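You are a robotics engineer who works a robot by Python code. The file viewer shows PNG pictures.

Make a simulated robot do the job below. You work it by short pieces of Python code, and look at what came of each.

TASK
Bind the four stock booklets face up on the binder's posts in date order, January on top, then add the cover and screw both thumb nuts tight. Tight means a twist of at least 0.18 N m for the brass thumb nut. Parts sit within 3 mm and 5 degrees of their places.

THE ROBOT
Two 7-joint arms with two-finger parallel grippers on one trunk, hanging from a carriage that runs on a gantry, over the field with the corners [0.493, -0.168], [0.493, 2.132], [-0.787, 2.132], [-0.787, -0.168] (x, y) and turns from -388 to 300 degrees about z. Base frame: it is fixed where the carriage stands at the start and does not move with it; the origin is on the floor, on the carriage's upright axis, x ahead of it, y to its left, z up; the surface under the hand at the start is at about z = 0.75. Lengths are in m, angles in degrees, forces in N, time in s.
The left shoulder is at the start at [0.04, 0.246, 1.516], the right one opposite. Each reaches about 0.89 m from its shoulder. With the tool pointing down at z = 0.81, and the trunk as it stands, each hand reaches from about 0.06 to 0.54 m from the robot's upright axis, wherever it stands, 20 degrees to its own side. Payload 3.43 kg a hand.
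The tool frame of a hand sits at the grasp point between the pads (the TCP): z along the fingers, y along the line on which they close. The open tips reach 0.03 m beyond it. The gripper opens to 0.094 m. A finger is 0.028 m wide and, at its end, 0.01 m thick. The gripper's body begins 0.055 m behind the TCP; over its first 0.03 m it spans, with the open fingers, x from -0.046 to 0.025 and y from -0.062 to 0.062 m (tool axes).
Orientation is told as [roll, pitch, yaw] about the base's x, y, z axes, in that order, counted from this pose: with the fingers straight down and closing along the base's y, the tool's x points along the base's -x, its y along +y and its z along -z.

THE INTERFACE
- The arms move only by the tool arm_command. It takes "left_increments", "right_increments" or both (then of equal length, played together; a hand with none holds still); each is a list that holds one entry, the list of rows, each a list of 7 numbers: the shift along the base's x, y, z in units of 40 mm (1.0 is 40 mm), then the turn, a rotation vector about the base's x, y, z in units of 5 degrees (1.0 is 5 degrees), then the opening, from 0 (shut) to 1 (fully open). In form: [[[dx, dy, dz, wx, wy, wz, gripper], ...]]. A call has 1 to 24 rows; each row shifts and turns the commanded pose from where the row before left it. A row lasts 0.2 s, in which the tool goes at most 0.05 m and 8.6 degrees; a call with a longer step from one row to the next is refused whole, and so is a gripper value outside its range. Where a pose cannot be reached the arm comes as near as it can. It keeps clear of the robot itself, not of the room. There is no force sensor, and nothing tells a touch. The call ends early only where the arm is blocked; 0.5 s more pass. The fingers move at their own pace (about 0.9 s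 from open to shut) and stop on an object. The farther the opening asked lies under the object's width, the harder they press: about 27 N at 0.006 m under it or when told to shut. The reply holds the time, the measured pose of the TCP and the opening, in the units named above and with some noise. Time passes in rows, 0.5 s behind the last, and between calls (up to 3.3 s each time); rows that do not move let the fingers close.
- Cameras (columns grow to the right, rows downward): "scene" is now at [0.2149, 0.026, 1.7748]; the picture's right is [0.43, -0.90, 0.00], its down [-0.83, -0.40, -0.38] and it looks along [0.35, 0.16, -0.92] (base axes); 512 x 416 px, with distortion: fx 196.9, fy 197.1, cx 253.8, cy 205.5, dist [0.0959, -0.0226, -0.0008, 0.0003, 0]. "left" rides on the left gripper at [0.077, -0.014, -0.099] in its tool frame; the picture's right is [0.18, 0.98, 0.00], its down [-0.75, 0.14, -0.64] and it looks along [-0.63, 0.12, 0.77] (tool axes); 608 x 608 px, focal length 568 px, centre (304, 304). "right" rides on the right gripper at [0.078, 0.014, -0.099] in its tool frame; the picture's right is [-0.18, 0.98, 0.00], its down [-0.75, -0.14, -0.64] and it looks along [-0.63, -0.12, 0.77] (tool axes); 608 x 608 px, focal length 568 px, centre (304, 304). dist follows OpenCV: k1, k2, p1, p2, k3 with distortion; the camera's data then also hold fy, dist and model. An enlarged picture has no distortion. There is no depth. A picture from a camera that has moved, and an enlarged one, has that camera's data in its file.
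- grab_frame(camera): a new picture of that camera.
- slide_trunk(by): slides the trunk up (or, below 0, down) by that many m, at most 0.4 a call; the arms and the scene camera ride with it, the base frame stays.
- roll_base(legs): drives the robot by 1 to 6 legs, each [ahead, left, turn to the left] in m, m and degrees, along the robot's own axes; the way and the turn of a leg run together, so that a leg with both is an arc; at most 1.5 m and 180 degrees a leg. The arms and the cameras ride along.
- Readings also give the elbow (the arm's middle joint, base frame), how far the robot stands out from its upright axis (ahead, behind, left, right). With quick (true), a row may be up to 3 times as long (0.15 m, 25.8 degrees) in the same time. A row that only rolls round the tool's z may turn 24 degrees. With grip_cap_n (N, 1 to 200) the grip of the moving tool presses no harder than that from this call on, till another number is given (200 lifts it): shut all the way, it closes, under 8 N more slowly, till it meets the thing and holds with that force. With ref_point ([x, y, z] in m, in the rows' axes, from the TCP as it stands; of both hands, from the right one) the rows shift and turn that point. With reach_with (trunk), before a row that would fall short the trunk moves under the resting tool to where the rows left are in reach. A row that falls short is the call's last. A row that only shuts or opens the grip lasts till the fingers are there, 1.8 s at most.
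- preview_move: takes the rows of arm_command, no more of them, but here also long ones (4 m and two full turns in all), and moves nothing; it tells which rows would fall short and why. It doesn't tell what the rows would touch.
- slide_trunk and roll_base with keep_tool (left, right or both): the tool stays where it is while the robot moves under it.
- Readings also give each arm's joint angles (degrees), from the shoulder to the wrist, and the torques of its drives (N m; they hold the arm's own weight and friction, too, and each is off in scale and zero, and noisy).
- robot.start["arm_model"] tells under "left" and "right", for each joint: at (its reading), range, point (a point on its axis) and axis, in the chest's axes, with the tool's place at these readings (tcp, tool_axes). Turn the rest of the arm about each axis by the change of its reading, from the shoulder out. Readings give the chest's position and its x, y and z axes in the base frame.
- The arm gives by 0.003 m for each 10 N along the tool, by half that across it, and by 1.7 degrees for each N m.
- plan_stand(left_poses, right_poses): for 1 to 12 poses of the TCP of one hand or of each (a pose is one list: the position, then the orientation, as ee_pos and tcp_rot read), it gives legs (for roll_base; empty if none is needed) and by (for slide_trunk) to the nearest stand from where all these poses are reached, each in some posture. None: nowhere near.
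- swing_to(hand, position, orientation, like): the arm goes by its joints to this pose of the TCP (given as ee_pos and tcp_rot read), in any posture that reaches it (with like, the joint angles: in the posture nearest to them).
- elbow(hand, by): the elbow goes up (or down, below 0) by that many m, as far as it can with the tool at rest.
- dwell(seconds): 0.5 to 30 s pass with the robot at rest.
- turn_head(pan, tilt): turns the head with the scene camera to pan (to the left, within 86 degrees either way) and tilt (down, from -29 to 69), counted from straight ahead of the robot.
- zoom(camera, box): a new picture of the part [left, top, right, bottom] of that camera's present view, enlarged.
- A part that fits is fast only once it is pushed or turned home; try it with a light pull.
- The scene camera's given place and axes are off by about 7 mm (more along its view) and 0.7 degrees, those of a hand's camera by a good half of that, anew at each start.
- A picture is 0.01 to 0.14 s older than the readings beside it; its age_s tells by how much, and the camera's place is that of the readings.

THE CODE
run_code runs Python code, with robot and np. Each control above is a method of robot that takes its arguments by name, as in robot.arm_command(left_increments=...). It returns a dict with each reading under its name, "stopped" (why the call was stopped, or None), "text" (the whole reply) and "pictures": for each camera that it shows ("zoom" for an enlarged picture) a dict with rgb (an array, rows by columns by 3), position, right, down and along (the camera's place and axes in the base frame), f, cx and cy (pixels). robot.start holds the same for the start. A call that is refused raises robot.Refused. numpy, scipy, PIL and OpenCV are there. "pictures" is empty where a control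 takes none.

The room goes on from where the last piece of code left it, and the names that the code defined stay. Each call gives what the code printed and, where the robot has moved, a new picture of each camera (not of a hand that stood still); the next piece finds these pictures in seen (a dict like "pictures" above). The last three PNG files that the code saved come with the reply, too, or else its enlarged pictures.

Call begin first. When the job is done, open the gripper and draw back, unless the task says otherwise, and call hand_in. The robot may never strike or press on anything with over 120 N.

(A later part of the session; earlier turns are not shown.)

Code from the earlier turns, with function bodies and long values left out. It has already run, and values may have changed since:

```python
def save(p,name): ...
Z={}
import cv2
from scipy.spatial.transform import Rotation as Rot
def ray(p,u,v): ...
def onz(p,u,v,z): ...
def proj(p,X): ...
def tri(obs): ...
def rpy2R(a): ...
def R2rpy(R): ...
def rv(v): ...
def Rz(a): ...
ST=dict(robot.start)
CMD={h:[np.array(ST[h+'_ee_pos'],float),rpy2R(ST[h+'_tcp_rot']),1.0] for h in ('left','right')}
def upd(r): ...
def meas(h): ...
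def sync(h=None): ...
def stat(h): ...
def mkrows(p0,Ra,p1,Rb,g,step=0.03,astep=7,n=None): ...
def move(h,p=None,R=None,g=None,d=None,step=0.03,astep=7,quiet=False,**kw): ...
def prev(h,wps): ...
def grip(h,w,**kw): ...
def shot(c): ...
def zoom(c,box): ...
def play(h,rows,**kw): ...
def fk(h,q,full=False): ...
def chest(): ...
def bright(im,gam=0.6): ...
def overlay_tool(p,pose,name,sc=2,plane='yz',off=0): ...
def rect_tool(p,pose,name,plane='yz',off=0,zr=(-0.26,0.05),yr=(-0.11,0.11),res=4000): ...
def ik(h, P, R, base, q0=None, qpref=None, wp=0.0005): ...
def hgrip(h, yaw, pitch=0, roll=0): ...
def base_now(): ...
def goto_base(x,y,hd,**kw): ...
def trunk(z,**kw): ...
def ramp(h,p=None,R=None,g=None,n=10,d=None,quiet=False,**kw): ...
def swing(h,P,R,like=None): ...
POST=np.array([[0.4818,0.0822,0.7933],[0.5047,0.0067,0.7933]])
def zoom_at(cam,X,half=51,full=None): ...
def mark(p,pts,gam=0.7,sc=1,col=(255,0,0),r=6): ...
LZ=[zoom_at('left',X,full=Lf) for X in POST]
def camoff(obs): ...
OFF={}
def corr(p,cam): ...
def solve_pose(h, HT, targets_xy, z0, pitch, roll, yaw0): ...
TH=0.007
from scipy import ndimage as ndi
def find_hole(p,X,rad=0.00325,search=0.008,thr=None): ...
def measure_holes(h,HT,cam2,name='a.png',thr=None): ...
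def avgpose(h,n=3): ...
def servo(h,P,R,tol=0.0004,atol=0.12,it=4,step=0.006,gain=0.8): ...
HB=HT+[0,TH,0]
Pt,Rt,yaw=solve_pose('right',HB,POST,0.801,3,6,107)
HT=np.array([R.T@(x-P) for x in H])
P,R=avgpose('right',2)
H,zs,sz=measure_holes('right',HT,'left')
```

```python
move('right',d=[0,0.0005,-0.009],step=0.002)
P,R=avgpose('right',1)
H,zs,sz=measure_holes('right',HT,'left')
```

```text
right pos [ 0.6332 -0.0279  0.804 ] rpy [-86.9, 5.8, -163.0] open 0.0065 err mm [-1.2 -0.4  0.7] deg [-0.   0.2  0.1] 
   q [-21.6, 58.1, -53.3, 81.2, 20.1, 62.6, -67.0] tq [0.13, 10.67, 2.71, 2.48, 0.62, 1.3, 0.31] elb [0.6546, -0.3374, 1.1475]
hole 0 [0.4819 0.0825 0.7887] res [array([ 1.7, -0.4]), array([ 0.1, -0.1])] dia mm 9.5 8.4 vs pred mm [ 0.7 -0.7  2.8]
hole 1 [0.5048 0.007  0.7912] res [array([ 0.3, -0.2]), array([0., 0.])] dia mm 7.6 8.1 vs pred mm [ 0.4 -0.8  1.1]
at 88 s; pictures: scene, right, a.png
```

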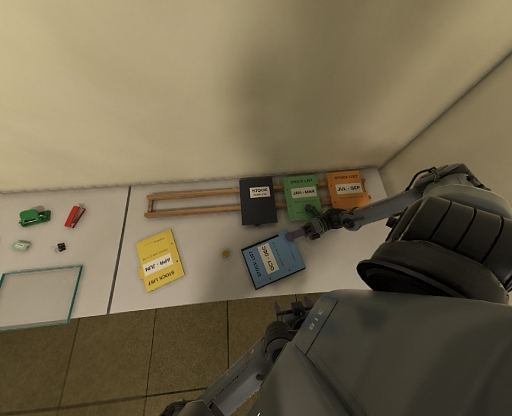

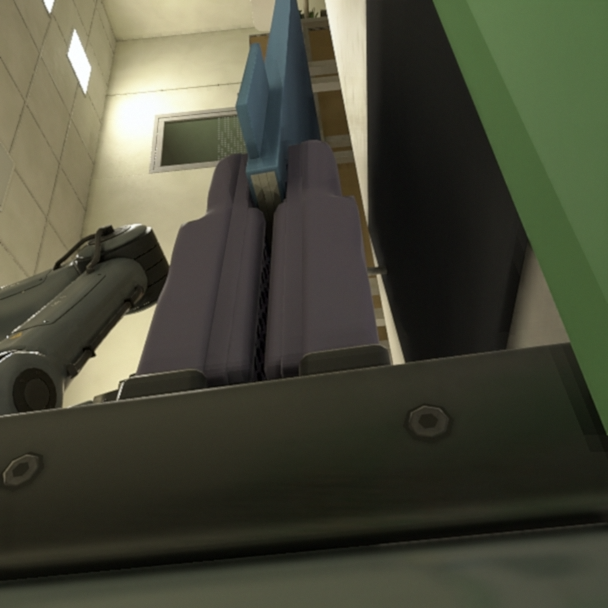

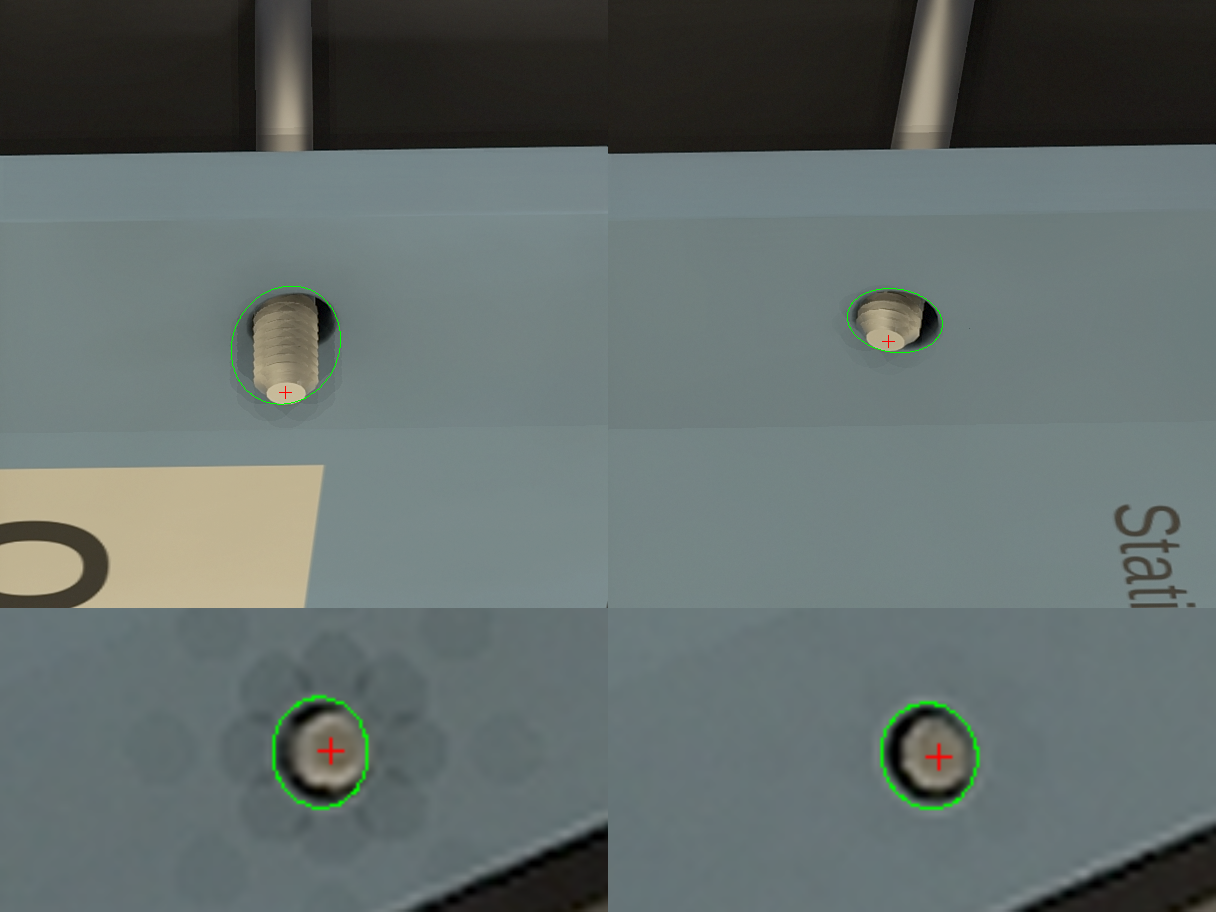

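```python
ramp('right',g=0.10,n=4)
ramp('right',g=0.62,n=14)
r=upd(robot.dwell(seconds=0.5))
save(bright(shot('left')['rgb'],0.7),'a.png')
SZ=zoom_at('scene',[0.62,0.0,0.78],half=70);save(mark(SZ,POST,sc=2),'b.png')
```

```text
right pos [ 0.633  -0.0277  0.804 ] rpy [-86.7, 6.0, -163.1] open 0.0097 err mm [-1.4 -0.2  0.7] deg [-0.2 -0.  -0. ] 
   q [-21.6, 58.3, -53.4, 81.5, 20.1, 62.2, -67.2] tq [-0.09, 11.01, 2.56, 2.76, 0.66, 1.06, 0.31] elb [0.6552, -0.338, 1.1488]
right pos [ 0.6327 -0.0276  0.8043] rpy [-86.7, 5.7, -162.9] open 0.0584 err mm [-1.7 -0.1  1. ] deg [-0.2  0.2  0.2] 
   q [-21.7, 58.3, -53.3, 81.6, 20.1, 62.1, -67.0] tq [-0.62, 11.46, 2.61, 2.61, 0.74, 0.97, 0.27] elb [0.6522, -0.3374, 1.1481]
at 93 s; pictures: scene, right, a.png, b.png
```

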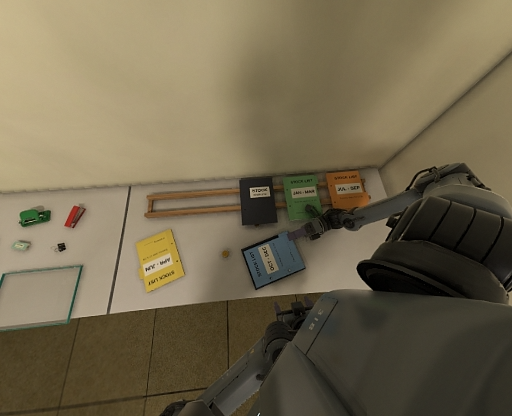

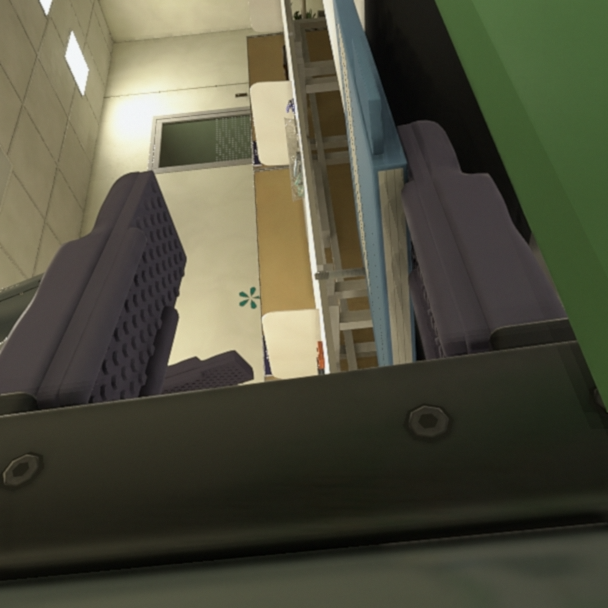

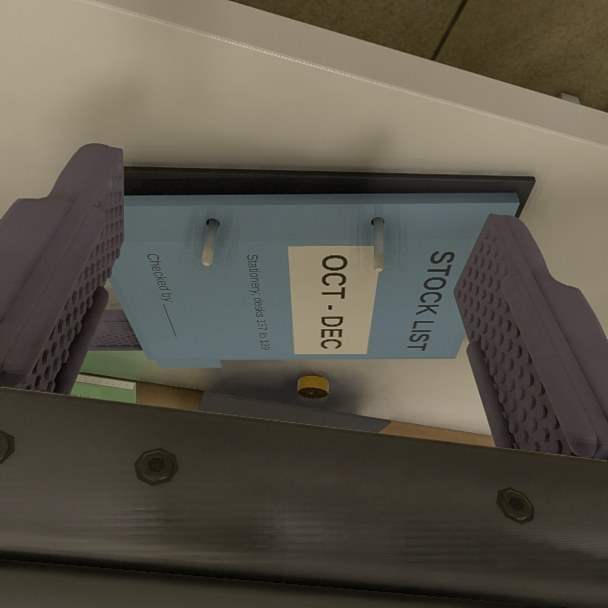

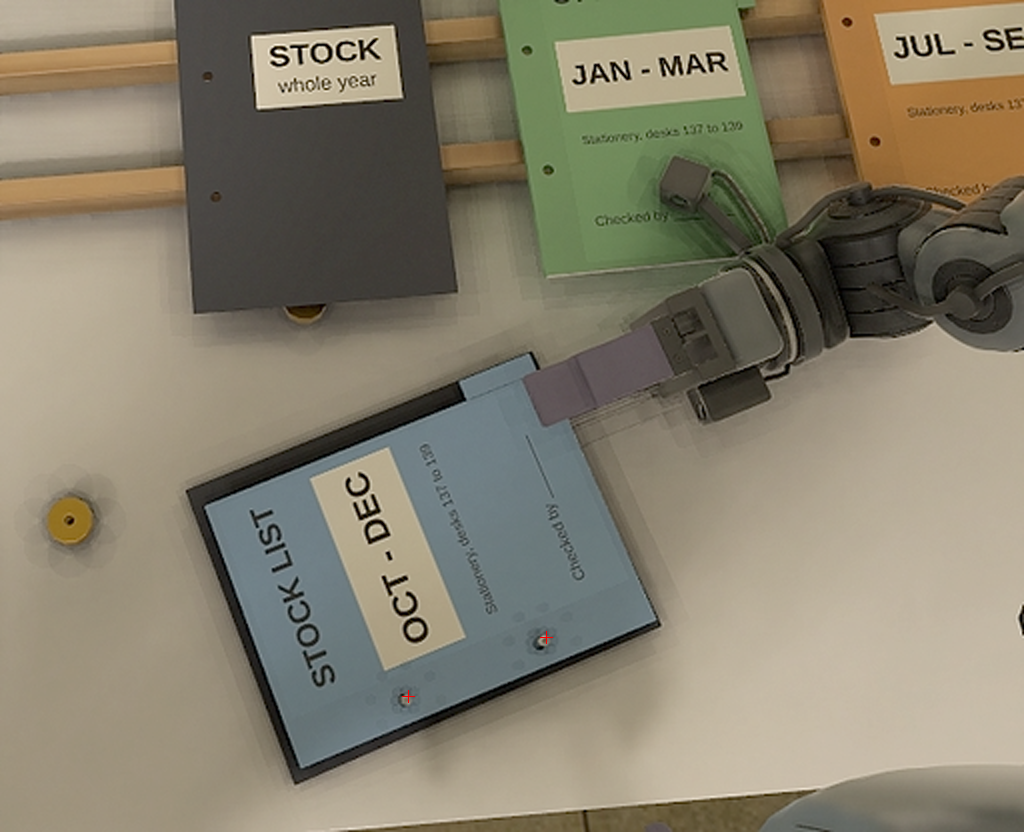

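```python
def links(h):
    c,C=chest();P,T,pts,ax=fk(h,ST[h+'_joint angles'],True);return c+pts@C.T,ax@C.T
pts,ax=links('right');print(pts[4:],ax[4:])
for nm,X in [('orange',[0.707,-0.224,0.787]),('green',[0.708,-0.171,0.787])]:
    d=np.array(X)-pts[5];a=d@ax[5];print(nm,'axial',a,'radial',np.linalg.norm(d-a*ax[5]))
s=corr(SZ,'scene')
print('orange holes',[onz(s,u/2,v/2,0.787) for u,v in [(847,21),(875,142)]],'green',[onz(s,u/2,v/2,0.787) for u,v in [(526,50),(548,170)]])
print('before',[onz(Z[2],u/2,v/2,0.787) for u,v in [(603,365),(557,504),(208,210),(156,343)]])
z=zoom_at('left',[0.70,-0.2,0.79],half=70);save(bright(z['rgb']),'a.png')
```

```text
[[ 0.6648 -0.2509  0.878 ]
 [ 0.6872 -0.2097  0.8153]
 [ 0.6715 -0.1571  0.8121]] [[ 0.4747 -0.8039 -0.3583]
 [ 0.832   0.2774  0.4804]
 [-0.2855  0.9566 -0.0579]]
orange axial -0.0010562750128942995 radial 0.037388806724588504
green axial 0.01447605189931783 radial 0.050277845826867985
orange holes [array([ 0.8516, -0.236 ,  0.787 ]), array([ 0.7705, -0.2347,  0.787 ])] green [array([ 0.8486, -0.035 ,  0.787 ]), array([ 0.7691, -0.0366,  0.787 ])]
before [array([ 0.8483, -0.235 ,  0.787 ]), array([ 0.7687, -0.2346,  0.787 ]), array([ 0.8476, -0.0357,  0.787 ]), array([ 0.7675, -0.0368,  0.787 ])]
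at 93 s; pictures: a.png
```

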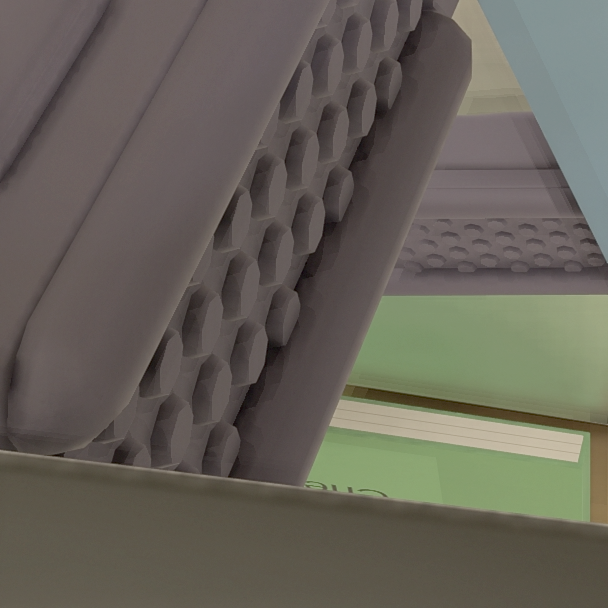

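```python
def pivot(h,pt_tool,Rn,**kw):
    p,R,g=CMD[h];X=p+R@np.asarray(pt_tool);return move(h,p=X-Rn@np.asarray(pt_tool),R=Rn,**kw)
R=CMD['right'][1];dirv=np.array([R[0,2],R[1,2],0]);dirv/=np.linalg.norm(dirv);side=np.cross([0,0,1],dirv)
pivot('right',[0,0.039,0.03],rv(side*7)@R,astep=1.2)
move('right',d=-dirv*0.036,step=0.003)
save(bright(shot('left')['rgb'],0.7),'a.png')
```

```text
right pos [ 0.6335 -0.0231  0.808 ] rpy [-79.9, 5.7, -162.5] open 0.0584 err mm [ 0.6 -0.5  1.6] deg [ 0.   0.2 -0.1] 
   q [-21.8, 63.0, -55.0, 88.4, 18.6, 52.4, -68.5] tq [0.29, 11.57, 2.54, 3.04, 0.71, 0.9, 0.2] elb [0.6721, -0.3467, 1.1715]
right pos [ 0.6438 -0.0577  0.8075] rpy [-80.0, 5.7, -162.6] open 0.0584 err mm [ 0.6 -0.6  1.1] deg [ 0.1  0.3 -0.2] 
   q [-25.1, 64.2, -53.1, 85.3, 21.5, 57.2, -66.4] tq [-0.66, 11.37, 2.38, 2.48, 0.79, 0.79, 0.21] elb [0.6682, -0.3509, 1.1784]
at 97 s; pictures: scene, right, a.png
```

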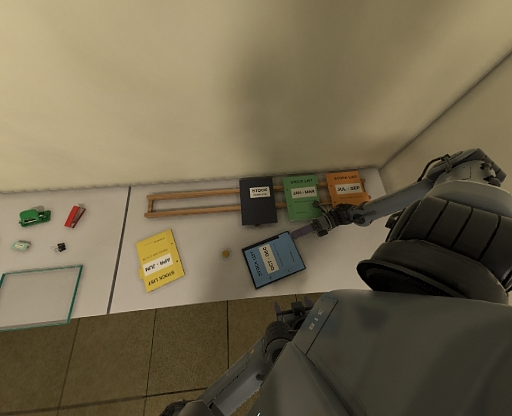

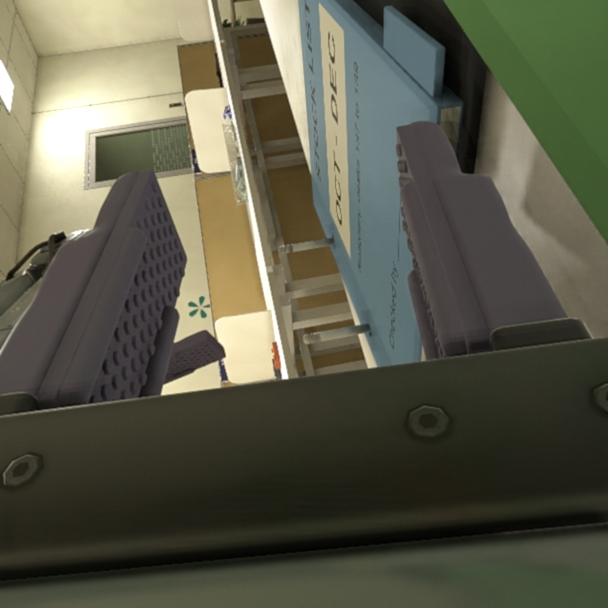

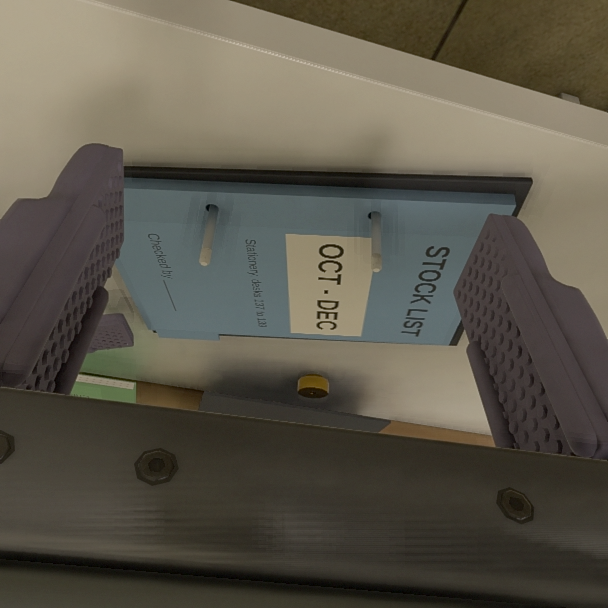

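```python
move('right',d=[0,0,0.09],step=0.02)
print('orange',[onz(Z[2],u/2,v/2,0.787) for u,v in [(614,249),(915,364),(807,742),(492,613)]])
for base in [base_now(),(0.25,0.04,1.34,25),(0.2,0.0,1.34,10)]:
    q,e,pts=ik('right',[0.707,-0.348,0.808],hgrip('right',0,10),base,q0=[-30,20,-20,80,40,20,-60]);print(base,np.round(q),e,pts[3])
prev('right',[([0.64,-0.15,0.90],hgrip('right',50,10)),([0.64,-0.33,0.90],hgrip('right',0,10)),([0.707,-0.348,0.808],hgrip('right',0,10))])
def safe_path(h,wps,seg=0.08,aseg=20,ymin=-0.43,step=0.02):
    for p,R in wps:
        p=np.asarray(p,float);p0,Ra,_=CMD[h];w=Rot.from_matrix(R@Ra.T).as_rotvec()
        n=max(1,int(np.ceil(max(np.linalg.norm(p-p0)/seg,np.degrees(np.linalg.norm(w))/aseg))))
        for i in range(1,n+1):
            r=move(h,p=p0+(p-p0)*i/n,R=Rot.from_rotvec(w*i/n).as_matrix()@Ra,step=step,astep=5,quiet=True)
            if r.get('bad'): stat(h);return False
            if ST[h+'_elbow'][1]<ymin: print('elbow near wall');stat(h);return False
    stat(h);return True
safe_path('right',[([0.64,-0.15,0.90],hgrip('right',50,10))])
```

```text
right pos [ 0.643  -0.058   0.8979] rpy [-79.9, 5.7, -162.6] open 0.0584 err mm [-0.2 -0.9  1.5] deg [ 0.   0.2 -0.2] 
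   q [-36.3, 79.7, -49.3, 104.3, 33.6, 50.0, -60.5] tq [0.27, 11.02, 1.92, 2.5, 0.96, 0.85, 0.28] elb [0.7097, -0.3579, 1.2626]
orange [array([ 0.9123, -0.2231,  0.787 ]), array([ 0.9131, -0.3705,  0.787 ]), array([ 0.7045, -0.3675,  0.787 ]), array([ 0.7033, -0.2224,  0.787 ])]
(0.2986, 0.0384, 1.3408, 45.2) [-58.  14.   2.  79.  59.  24. -27.] 2.8139162221369417e-05 [ 0.3772 -0.3521  1.1406]
(0.25, 0.04, 1.34, 25) [-43.  27.  -0.  85.  39.  18. -44.] 2.0781040185490464e-05 [ 0.2863 -0.3816  1.098 ]
(0.2, 0.0, 1.34, 10) [-20.  29. -14.  82.  28.  11. -54.] 3.869397741210286e-05 [ 0.2355 -0.4021  1.047 ]
right hand would fall short: row 9, 10, 11, 12, 13, 14 (row 9: joint 1, 5 at its end (1 is at the shoulder); short by 0.025 m and 7.0 degrees; another posture of the arm reaches the last pose; with reach_with the robot looks for a place from which the rows are in reach)
right pos [ 0.6388 -0.1509  0.8999] rpy [-80.0, 0.0, 139.8] open 0.0584 err mm [-1.2 -0.9 -0.1] deg [-0.   0.  -0.2] 
   q [-59.9, 55.1, -43.2, 104.1, 77.6, 28.0, -41.9] tq [-7.05, 5.35, -0.29, 2.89, 1.53, 0.46, 0.19] elb [0.5679, -0.4133, 1.2161]
at 103 s; pictures: scene, right
```

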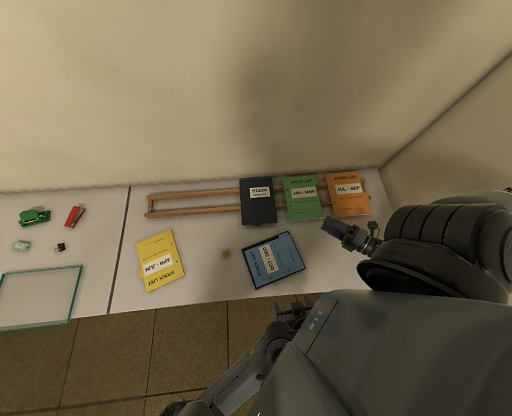

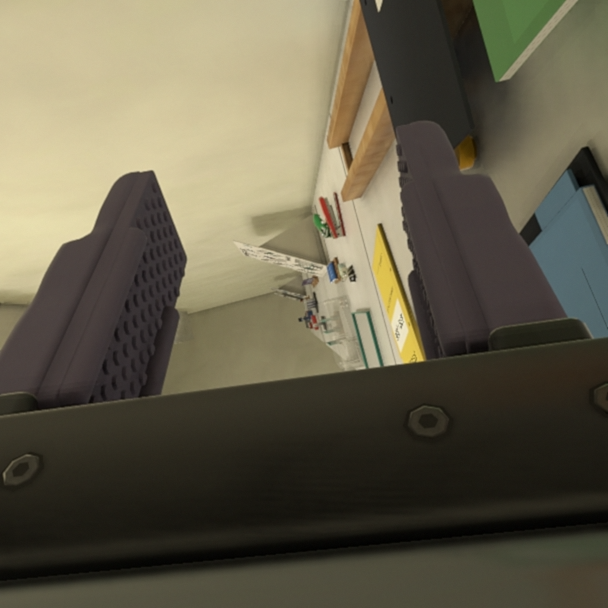

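```python
r=upd(robot.elbow(hand='right',by=-0.12));sync('right');stat('right')
goto_base(0.20,0.12,45,keep_tool='right');stat('right')
```

```text
right pos [ 0.6393 -0.1493  0.8994] rpy [-80.0, 0.0, 139.9] open 0.0584 err mm [0. 0. 0.] deg [0. 0. 0.] 
   q [-55.0, 57.3, -50.6, 103.1, 82.1, 25.6, -40.7] tq [-7.78, 6.54, -1.06, 3.27, 1.5, 0.51, 0.24] elb [0.5856, -0.4078, 1.2089]
['robot x, y, heading: [0.199, 0.1208, 45.5]', 'stands out: [0.26, 0.197, 0.358, 0.617]']
right pos [ 0.6374 -0.1485  0.9008] rpy [-80.0, 0.0, 139.9] open 0.0584 err mm [0. 0. 0.] deg [0. 0. 0.] 
   q [-60.4, 62.1, -37.7, 88.2, 83.9, 25.6, -18.0] tq [-6.3, 7.08, 0.54, 0.34, 1.88, 0.11, 0.22] elb [0.5073, -0.3273, 1.2368]
at 107 s; pictures: scene, left
```

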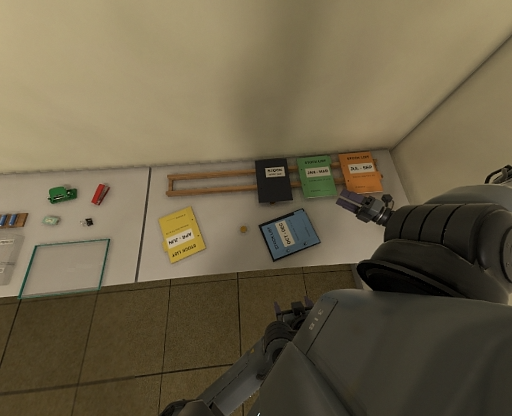

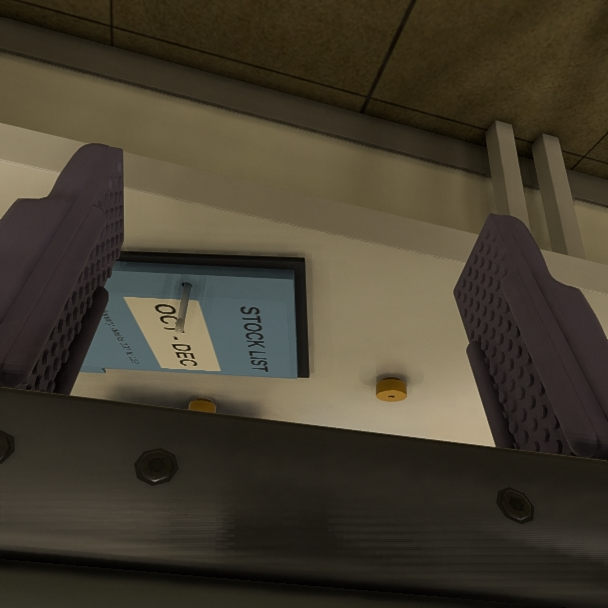

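```python
goto_base(*base_now()[:2],22,keep_tool='right');stat('right')
if ST['right_elbow'][1]>-0.40:
    goto_base(*base_now()[:2],0,keep_tool='right');stat('right')
r=upd(robot.turn_head(pan=-25,tilt=69))
prev('right',[([0.64,-0.20,0.90],hgrip('right',0,10)),([0.655,-0.345,0.86],hgrip('right',0,10)),([0.707,-0.348,0.808],hgrip('right',0,10))])
```

```text
['robot x, y, heading: [0.191, 0.1209, 21.4]', 'stands out: [0.346, 0.094, 0.358, 0.636]']
right pos [ 0.637  -0.1495  0.9004] rpy [-80.2, -0.1, 139.4] open 0.0584 err mm [0. 0. 0.] deg [0. 0. 0.] 
   q [-35.8, 72.3, -38.6, 97.4, 50.0, 29.0, -31.1] tq [0.88, 11.7, 4.41, 2.13, 1.74, 0.35, 0.22] elb [0.3928, -0.4047, 1.2291]
every row is in reach
at 112 s; pictures: scene, left
```

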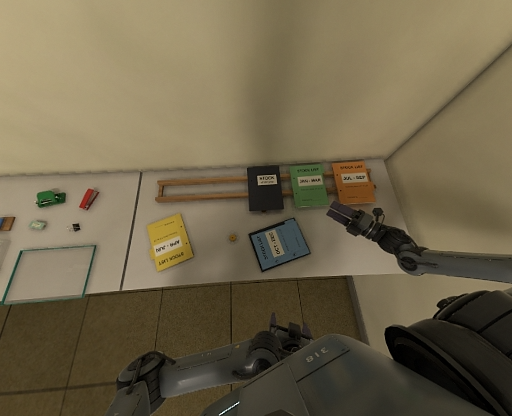

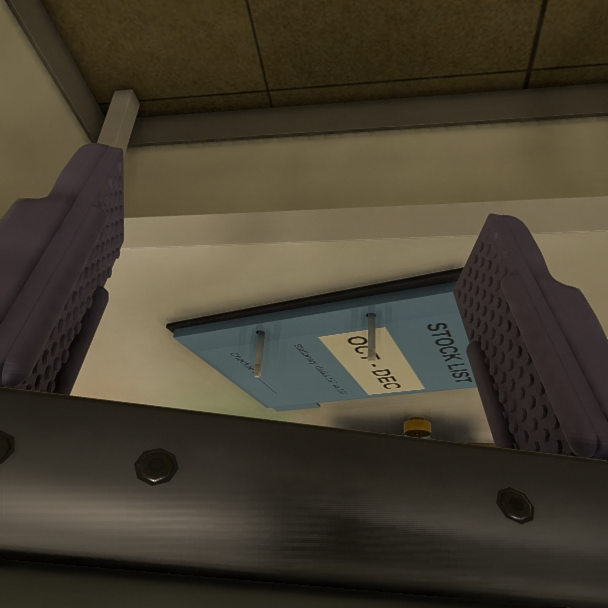

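```python
r=upd(robot.elbow(hand='right',by=-0.12));sync('right');stat('right')
CMD['right'][2]=0.66
ok=safe_path('right',[([0.65,-0.16,0.90],hgrip('right',0,10))])
if ok: ok=safe_path('right',[([0.66,-0.345,0.86],hgrip('right',0,10))])
print(ST['stands out'])
```

```text
right pos [ 0.6371 -0.1496  0.9004] rpy [-80.2, -0.1, 139.3] open 0.0584 err mm [0. 0. 0.] deg [0. 0. 0.] 
   q [-44.0, 26.9, 26.6, 99.1, -36.9, 32.7, -74.6] tq [-2.32, 8.14, 6.07, 5.68, 0.48, 0.99, 0.28] elb [0.2132, -0.3134, 1.1111]
right pos [ 0.6496 -0.1606  0.8995] rpy [-79.8, -0.3, 90.0] open 0.0624 err mm [-0.4 -0.6 -0.5] deg [0.3 0.2 0. ] 
   q [-39.8, -10.5, 26.5, 113.4, -6.9, 7.4, -82.6] tq [-2.51, 1.36, 1.79, 8.42, 0.17, 0.85, 0.22] elb [0.1249, -0.1163, 1.0668]
right pos [ 0.6592 -0.3465  0.86  ] rpy [-79.9, -0.3, 90.1] open 0.0624 err mm [-0.8 -1.5  0. ] deg [0.3 0.1 0.1] 
   q [-37.6, 8.3, 40.9, 90.3, -14.2, 21.1, -67.3] tq [-4.2, 7.78, 5.76, 6.26, 0.74, 0.86, 0.3] elb [0.1819, -0.2222, 1.0623]
[0.295, 0.228, 0.358, 0.662]
at 122 s; pictures: scene, right
```

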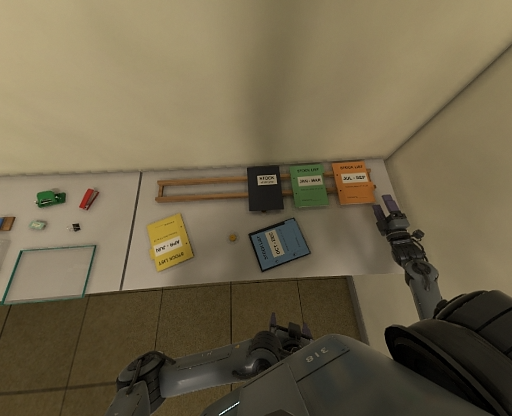

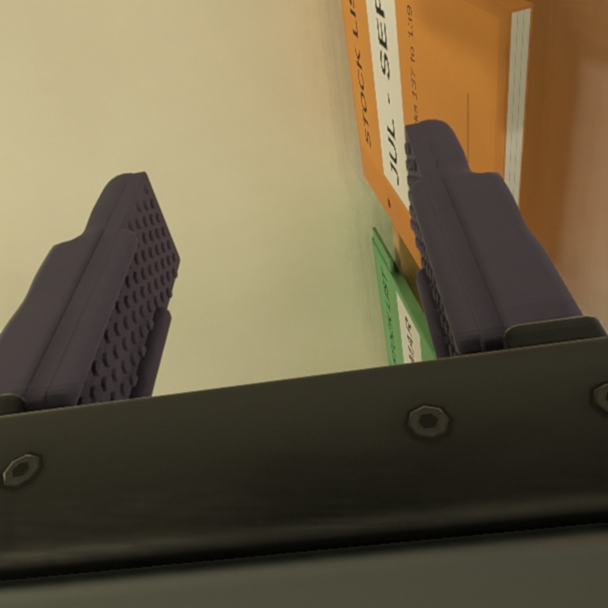

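```python
RB=shot('right')
move('right',p=[0.664,-0.345,0.809],step=0.012)
RC=shot('right')
```

```text
right pos [ 0.6623 -0.3479  0.8105] rpy [-79.9, -0.2, 90.1] open 0.0624 err mm [-1.7 -2.9  1.5] deg [0.2 0.1 0.1] 
   q [-32.9, 10.4, 37.7, 78.6, -12.8, 27.5, -70.2] tq [-3.77, 7.44, 5.14, 6.14, 0.63, 0.77, 0.29] elb [0.2083, -0.2222, 1.0525]
at 123 s; pictures: scene, right
```

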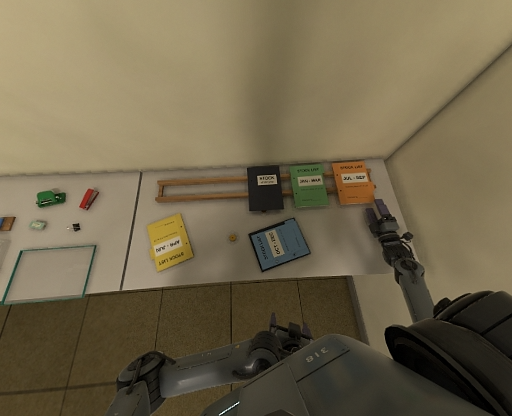

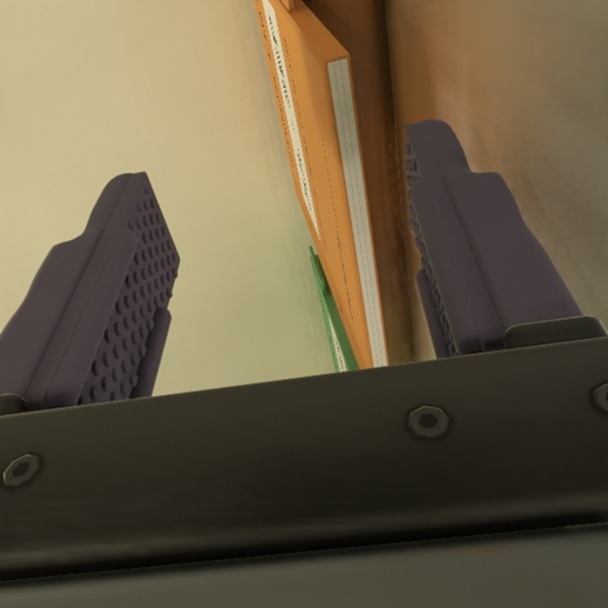

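```python
X1,res=tri([(RB,510,12),(RC,326,62)]);print(X1,res)
X2,res=tri([(RB,533,8),(RC,349,55)]);print(X2,res)
s=zoom_at('scene',[0.75,-0.3,0.787],half=43);save(mark(s,[[0.7045,-0.3675,0.787]],sc=2),'a.png');SZ=s
P,R=servo('right',[0.668,-0.349,0.807],hgrip('right',0,10),it=2)
```

```text
[ 0.7101 -0.3766  0.7895] [array([-0.3, -3.2]), array([0.7, 3.2])]
[ 0.7096 -0.3767  0.7835] [array([-0.3, -4.7]), array([0.8, 4.7])]
servo 1 err mm [-0.2   0.15  1.  ] deg [-0.3 -0.4  0.1] cmd-meas [ 1.1  1.2 -1.7]
at 127 s; pictures: scene, right, a.png
```

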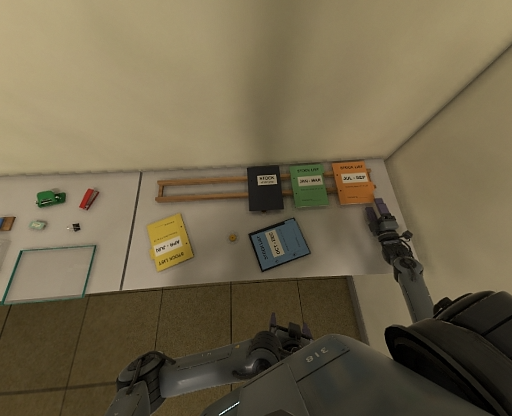

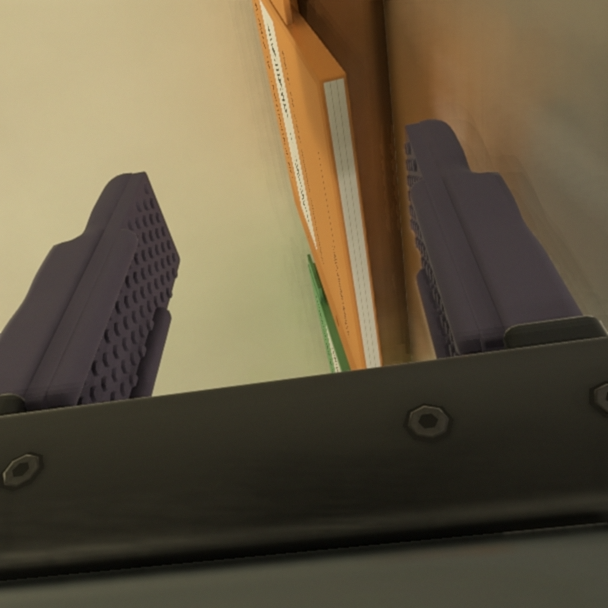

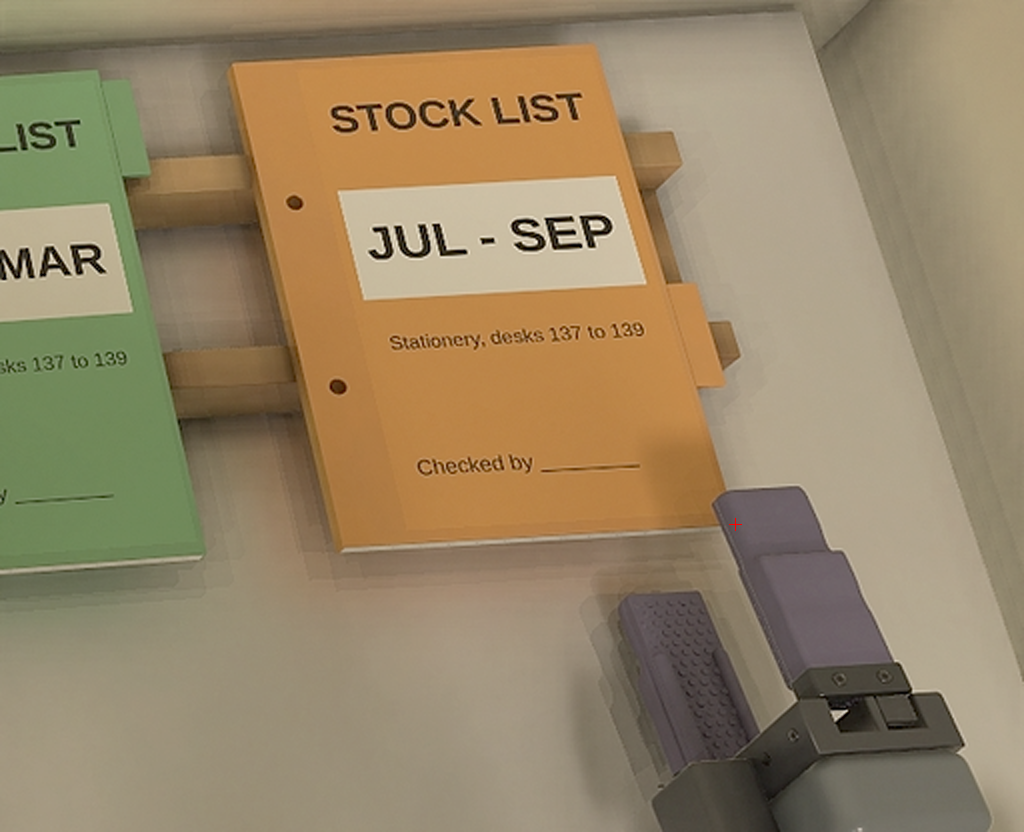

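```python
move('right',d=[0.0365,-0.001,-0.0005],step=0.008)
save(shot('right'),'a.png')
ramp('right',d=[0,0,0.008],R=hgrip('right',0,8),g=0.2,n=10)
ramp('right',g=0.0,n=5)
move('right',d=[-0.005,0,0.03],step=0.008)
```

```text
right pos [ 0.7046 -0.3493  0.8066] rpy [-80.4, 0.3, 90.1] open 0.0624 err mm [-0.8 -0.7  0.8] deg [ 0.1 -0.2  0.3] 
   q [-27.4, 13.9, 36.0, 73.2, -12.0, 26.7, -70.6] tq [-1.1, 9.49, 4.99, 6.62, 0.51, 0.79, 0.24] elb [0.2425, -0.2306, 1.0437]
right pos [ 0.7031 -0.3493  0.8131] rpy [-82.1, 0.0, 90.1] open 0.0192 err mm [-2.3 -0.7 -0.7] deg [ 0.  -0.1  0.1] 
   q [-27.7, 13.5, 36.5, 74.1, -11.8, 27.8, -70.1] tq [-0.67, 9.47, 4.97, 6.46, 0.69, 1.11, 0.22] elb [0.2404, -0.2292, 1.0416]
right pos [ 0.7029 -0.3489  0.8128] rpy [-81.7, 0.1, 90.0] open 0.0067 err mm [-2.5 -0.3 -1. ] deg [-0.1  0.3 -0. ] 
   q [-27.9, 13.5, 36.5, 74.5, -11.8, 27.2, -70.2] tq [-1.54, 10.36, 5.35, 7.53, 0.69, 1.35, 0.31] elb [0.2416, -0.2281, 1.0449]
right pos [ 0.6997 -0.3492  0.8427] rpy [-82.1, -0.1, 90.0] open 0.0067 err mm [-0.7 -0.6 -1.1] deg [ 0.1 -0.1 -0. ] 
   q [-30.6, 11.6, 39.2, 81.6, -13.5, 23.9, -69.2] tq [-1.66, 9.53, 5.9, 7.75, 0.74, 1.39, 0.31] elb [0.2197, -0.2275, 1.0453]
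at 133 s; pictures: scene, right, a.png
```

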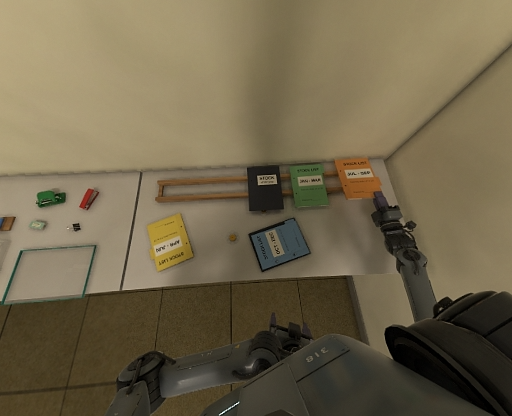

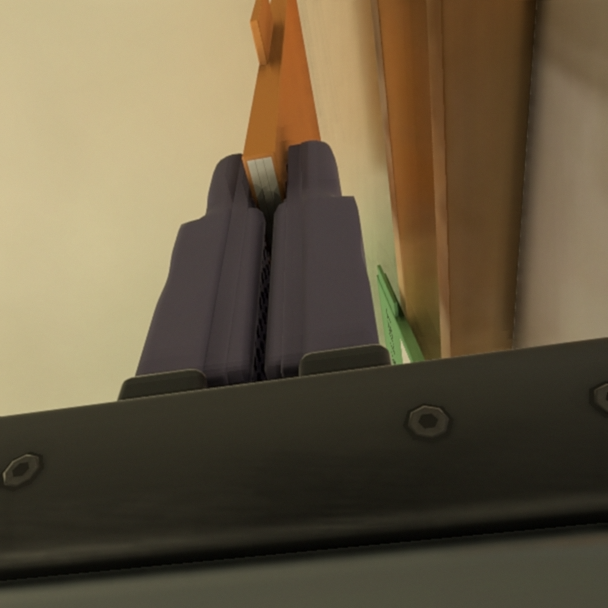

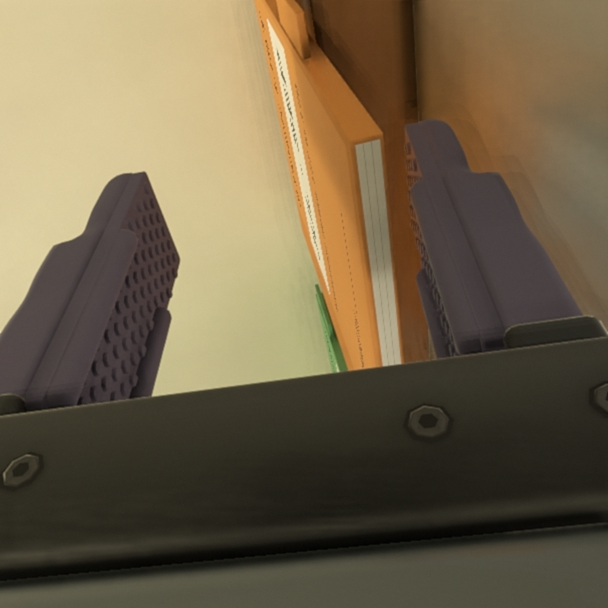

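```python
wps=[([0.67,-0.33,0.91],hgrip('right',0,3)),([0.66,-0.12,0.92],hgrip('right',20,0)),([0.57,-0.01,0.92],hgrip('right',81,0))]
prev('right',wps)
ok=safe_path('right',wps,ymin=-0.41)
```

```text
every row is in reach
right pos [ 0.5693 -0.011   0.9215] rpy [-89.8, 0.3, 171.3] open 0.0067 err mm [-0.7 -1.   1.5] deg [-0.2 -0.3  0.3] 
   q [-34.5, 38.2, 6.1, 99.9, -48.1, 43.1, -85.2] tq [0.59, 7.58, 6.23, 6.16, 0.1, 1.47, 0.38] elb [0.2883, -0.3324, 1.1089]
at 143 s; pictures: scene, right
```

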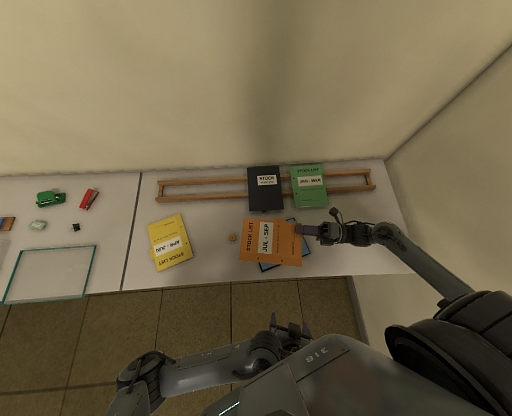

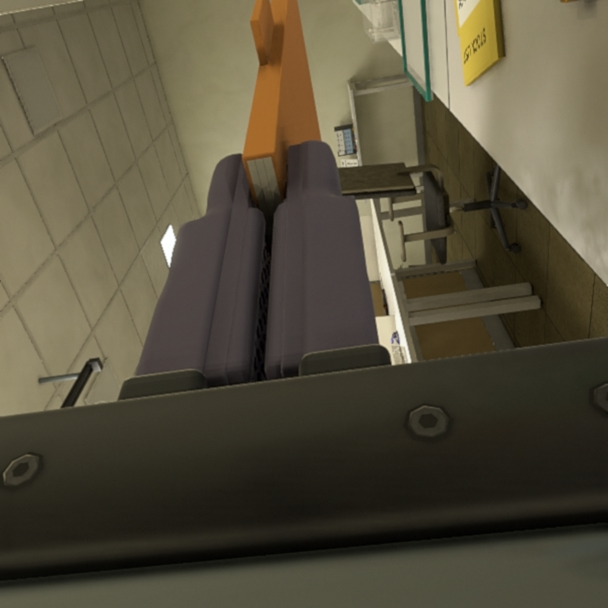

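```python
goto_base(*base_now()[:2],45);goto_base(0.30,0.04,45);stat('right');stat('left')
r=upd(robot.turn_head(pan=-50,tilt=69))
def post_refs(cam='left'):
    global LZ,SZ
    upd(robot.dwell(seconds=0.5))
    Lf=shot(cam);LZ=[zoom_at(cam,X,full=Lf) for X in POST]
    SZ=zoom_at('scene',POST.mean(0),half=43)
    top=np.hstack([mark(corr(z,cam),POST) for z in LZ]);crops=[]
    global SC
    SC=[]
    for X in POST:
        c=np.round(proj(corr(SZ,'scene'),X)).astype(int);SC.append(c)
        w=cv2.resize(bright(SZ['rgb'],0.7)[c[1]-19:c[1]+19,c[0]-38:c[0]+38],None,fx=8,fy=8,interpolation=cv2.INTER_CUBIC)
        u=(proj(corr(SZ,'scene'),X)-[c[0]-38,c[1]-19]+0.5)*8-0.5
        cv2.drawMarker(w,(int(u[0]),int(u[1])),(255,0,0),cv2.MARKER_CROSS,12,1);crops.append(w)
    save(np.vstack([top,np.hstack(crops)]),'a.png')
def set_refs(l0,l1,s0,s1,cam='left',z=0.7933):
    # pixel positions in the montage
    global POST
    POST=np.array([onz(corr(LZ[0],cam),l0[0],l0[1],z),onz(corr(LZ[1],cam),l1[0]-608,l1[1],z)])
    us=[(np.array([s[0]-608*i,s[1]-608])+0.5)/8-0.5+[SC[i][0]-38,SC[i][1]-19] for i,s in enumerate([s0,s1])]
    OFF['scene'],ds=camoff([(SZ,*us[i],POST[i]) for i in range(2)]);print(POST,np.linalg.norm(POST[0]-POST[1]),np.array(ds)*1e3)
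post_refs()
```

```text
['robot x, y, heading: [0.1977, 0.1199, 45.0]', 'stands out: [0.33, 0.156, 0.358, 0.539]']
['robot x, y, heading: [0.2986, 0.0445, 45.3]', 'stands out: [0.33, 0.156, 0.359, 0.538]']
right pos [0.692  0.0711 0.92  ] rpy [-90.1, -0.2, -165.1] open 0.0067 err mm [0. 0. 0.] deg [0. 0. 0.] 
   q [-34.3, 38.2, 6.1, 99.7, -48.2, 43.3, -84.9] tq [0.48, 8.12, 5.55, 6.23, 0.03, 1.49, 0.32] elb [0.565, -0.3396, 1.1089]
left pos [0.3876 0.0297 0.8733] rpy [0.2, -19.8, 5.0] open 0.0941 err mm [0. 0. 0.] deg [0. 0. 0.] 
   q [16.9, 12.2, -101.7, 118.6, -40.4, -95.4, 102.8] tq [2.24, -6.32, 2.57, 9.21, 0.69, -0.14, -0.01] elb [0.1878, 0.3407, 1.0173]
at 148 s; pictures: scene, right, left, a.png
```

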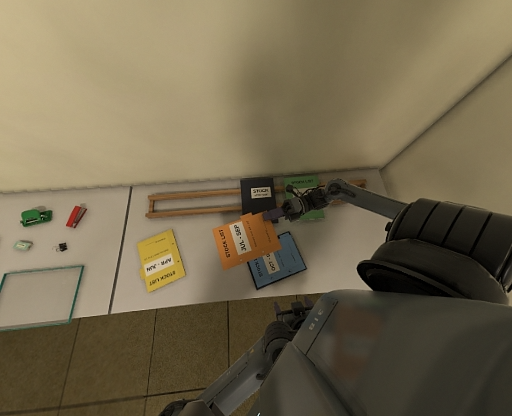

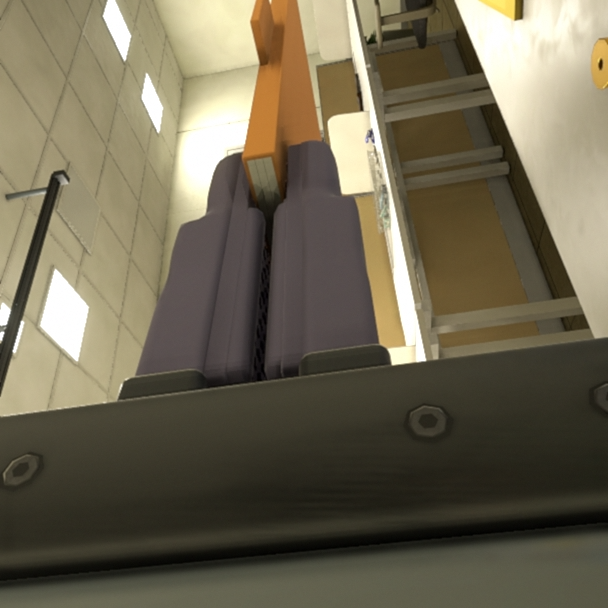

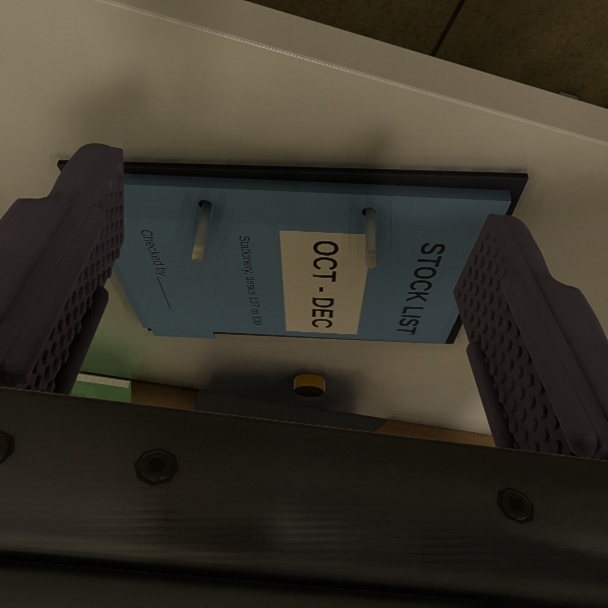

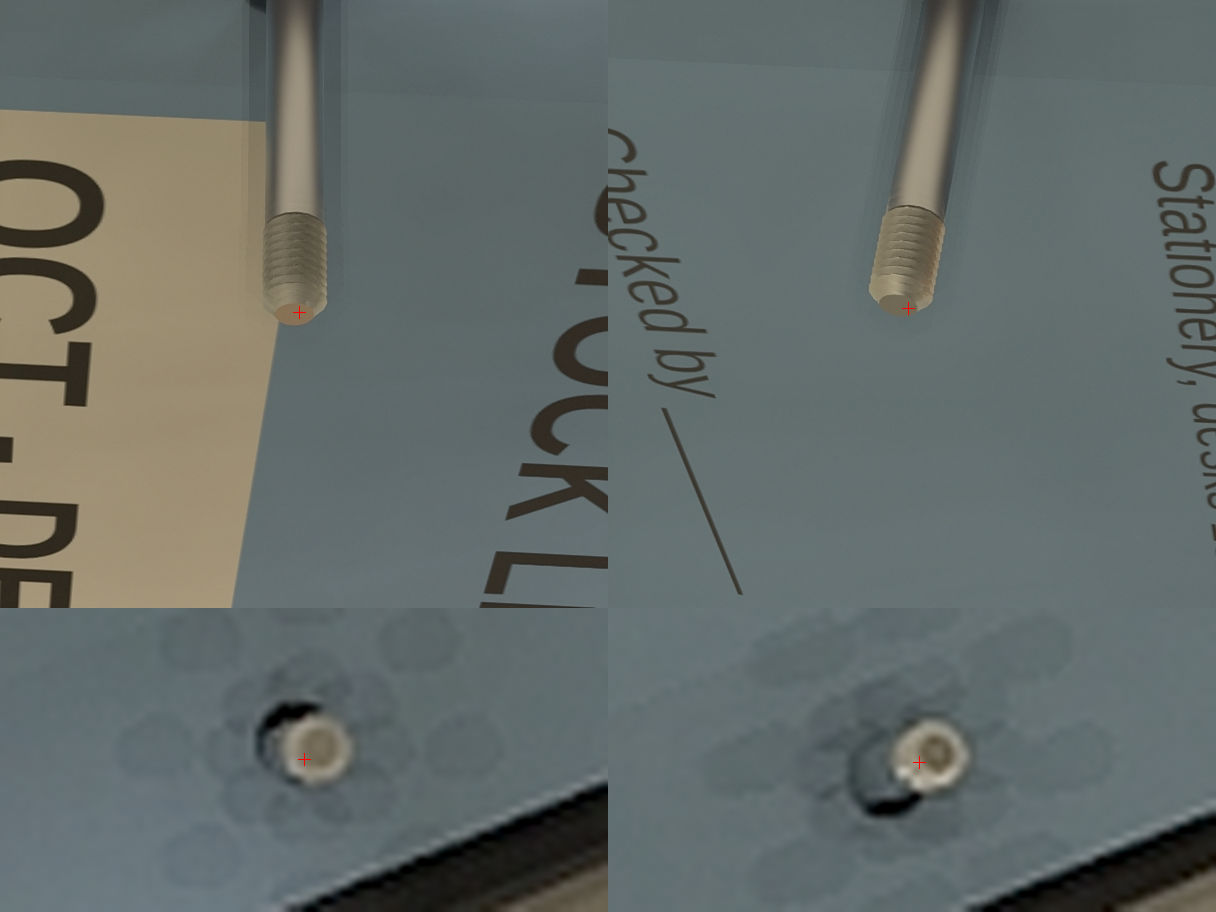

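```python
set_refs((293.5,314),(898.5,305),(318,748),(934,753))
HT=np.array([[-0.111,-0.002,0.151],[-0.111,-0.002,0.072]])
Pt,Rt,yaw=solve_pose('right',HT+[0,TH,0],POST,0.822,3,6,107);print(Pt,yaw)
prev('right',[(Pt+[0,0,0.04],Rt),(Pt,Rt),(Pt-[0,0,0.04],Rt)])
ok=safe_path('right',[(Pt+[0,0,0.03],Rt),(Pt,Rt)],step=0.012)
P,R=avgpose('right')
H,zs,sz=measure_holes('right',HT,'left')
```

```text
[[0.4822 0.0819 0.7933]
 [0.5045 0.0059 0.7933]] 0.07919471828359799 [[ 1.4759 -0.3391  0.049 ]
 [ 1.0527 -0.7054  0.1711]]
[ 0.6299 -0.0311  0.8423] 106.37318369678447
every row is in reach
right pos [ 0.6297 -0.0303  0.843 ] rpy [-86.9, 6.1, -163.3] open 0.0067 err mm [-0.2  0.8  0.7] deg [-0.  -0.1  0. ] 
   q [-41.8, 44.4, -4.5, 87.9, -44.9, 55.8, -106.5] tq [-1.87, 8.72, 4.15, 4.21, -0.66, 1.6, 0.35] elb [0.5711, -0.3646, 1.1404]
hole 0 [0.4814 0.0842 0.8244] res [array([0.2, 0.1]), array([ 0., -0.])] dia mm 6.7 8.0 vs pred mm [ 0.   1.4 -0.7]
hole 1 [0.5034 0.0084 0.829 ] res [array([2.3, 0.2]), array([ 0.2, -0.1])] dia mm 6.8 8.0 vs pred mm [-0.2  1.3 -0.5]
at 155 s; pictures: scene, right, a.png
```

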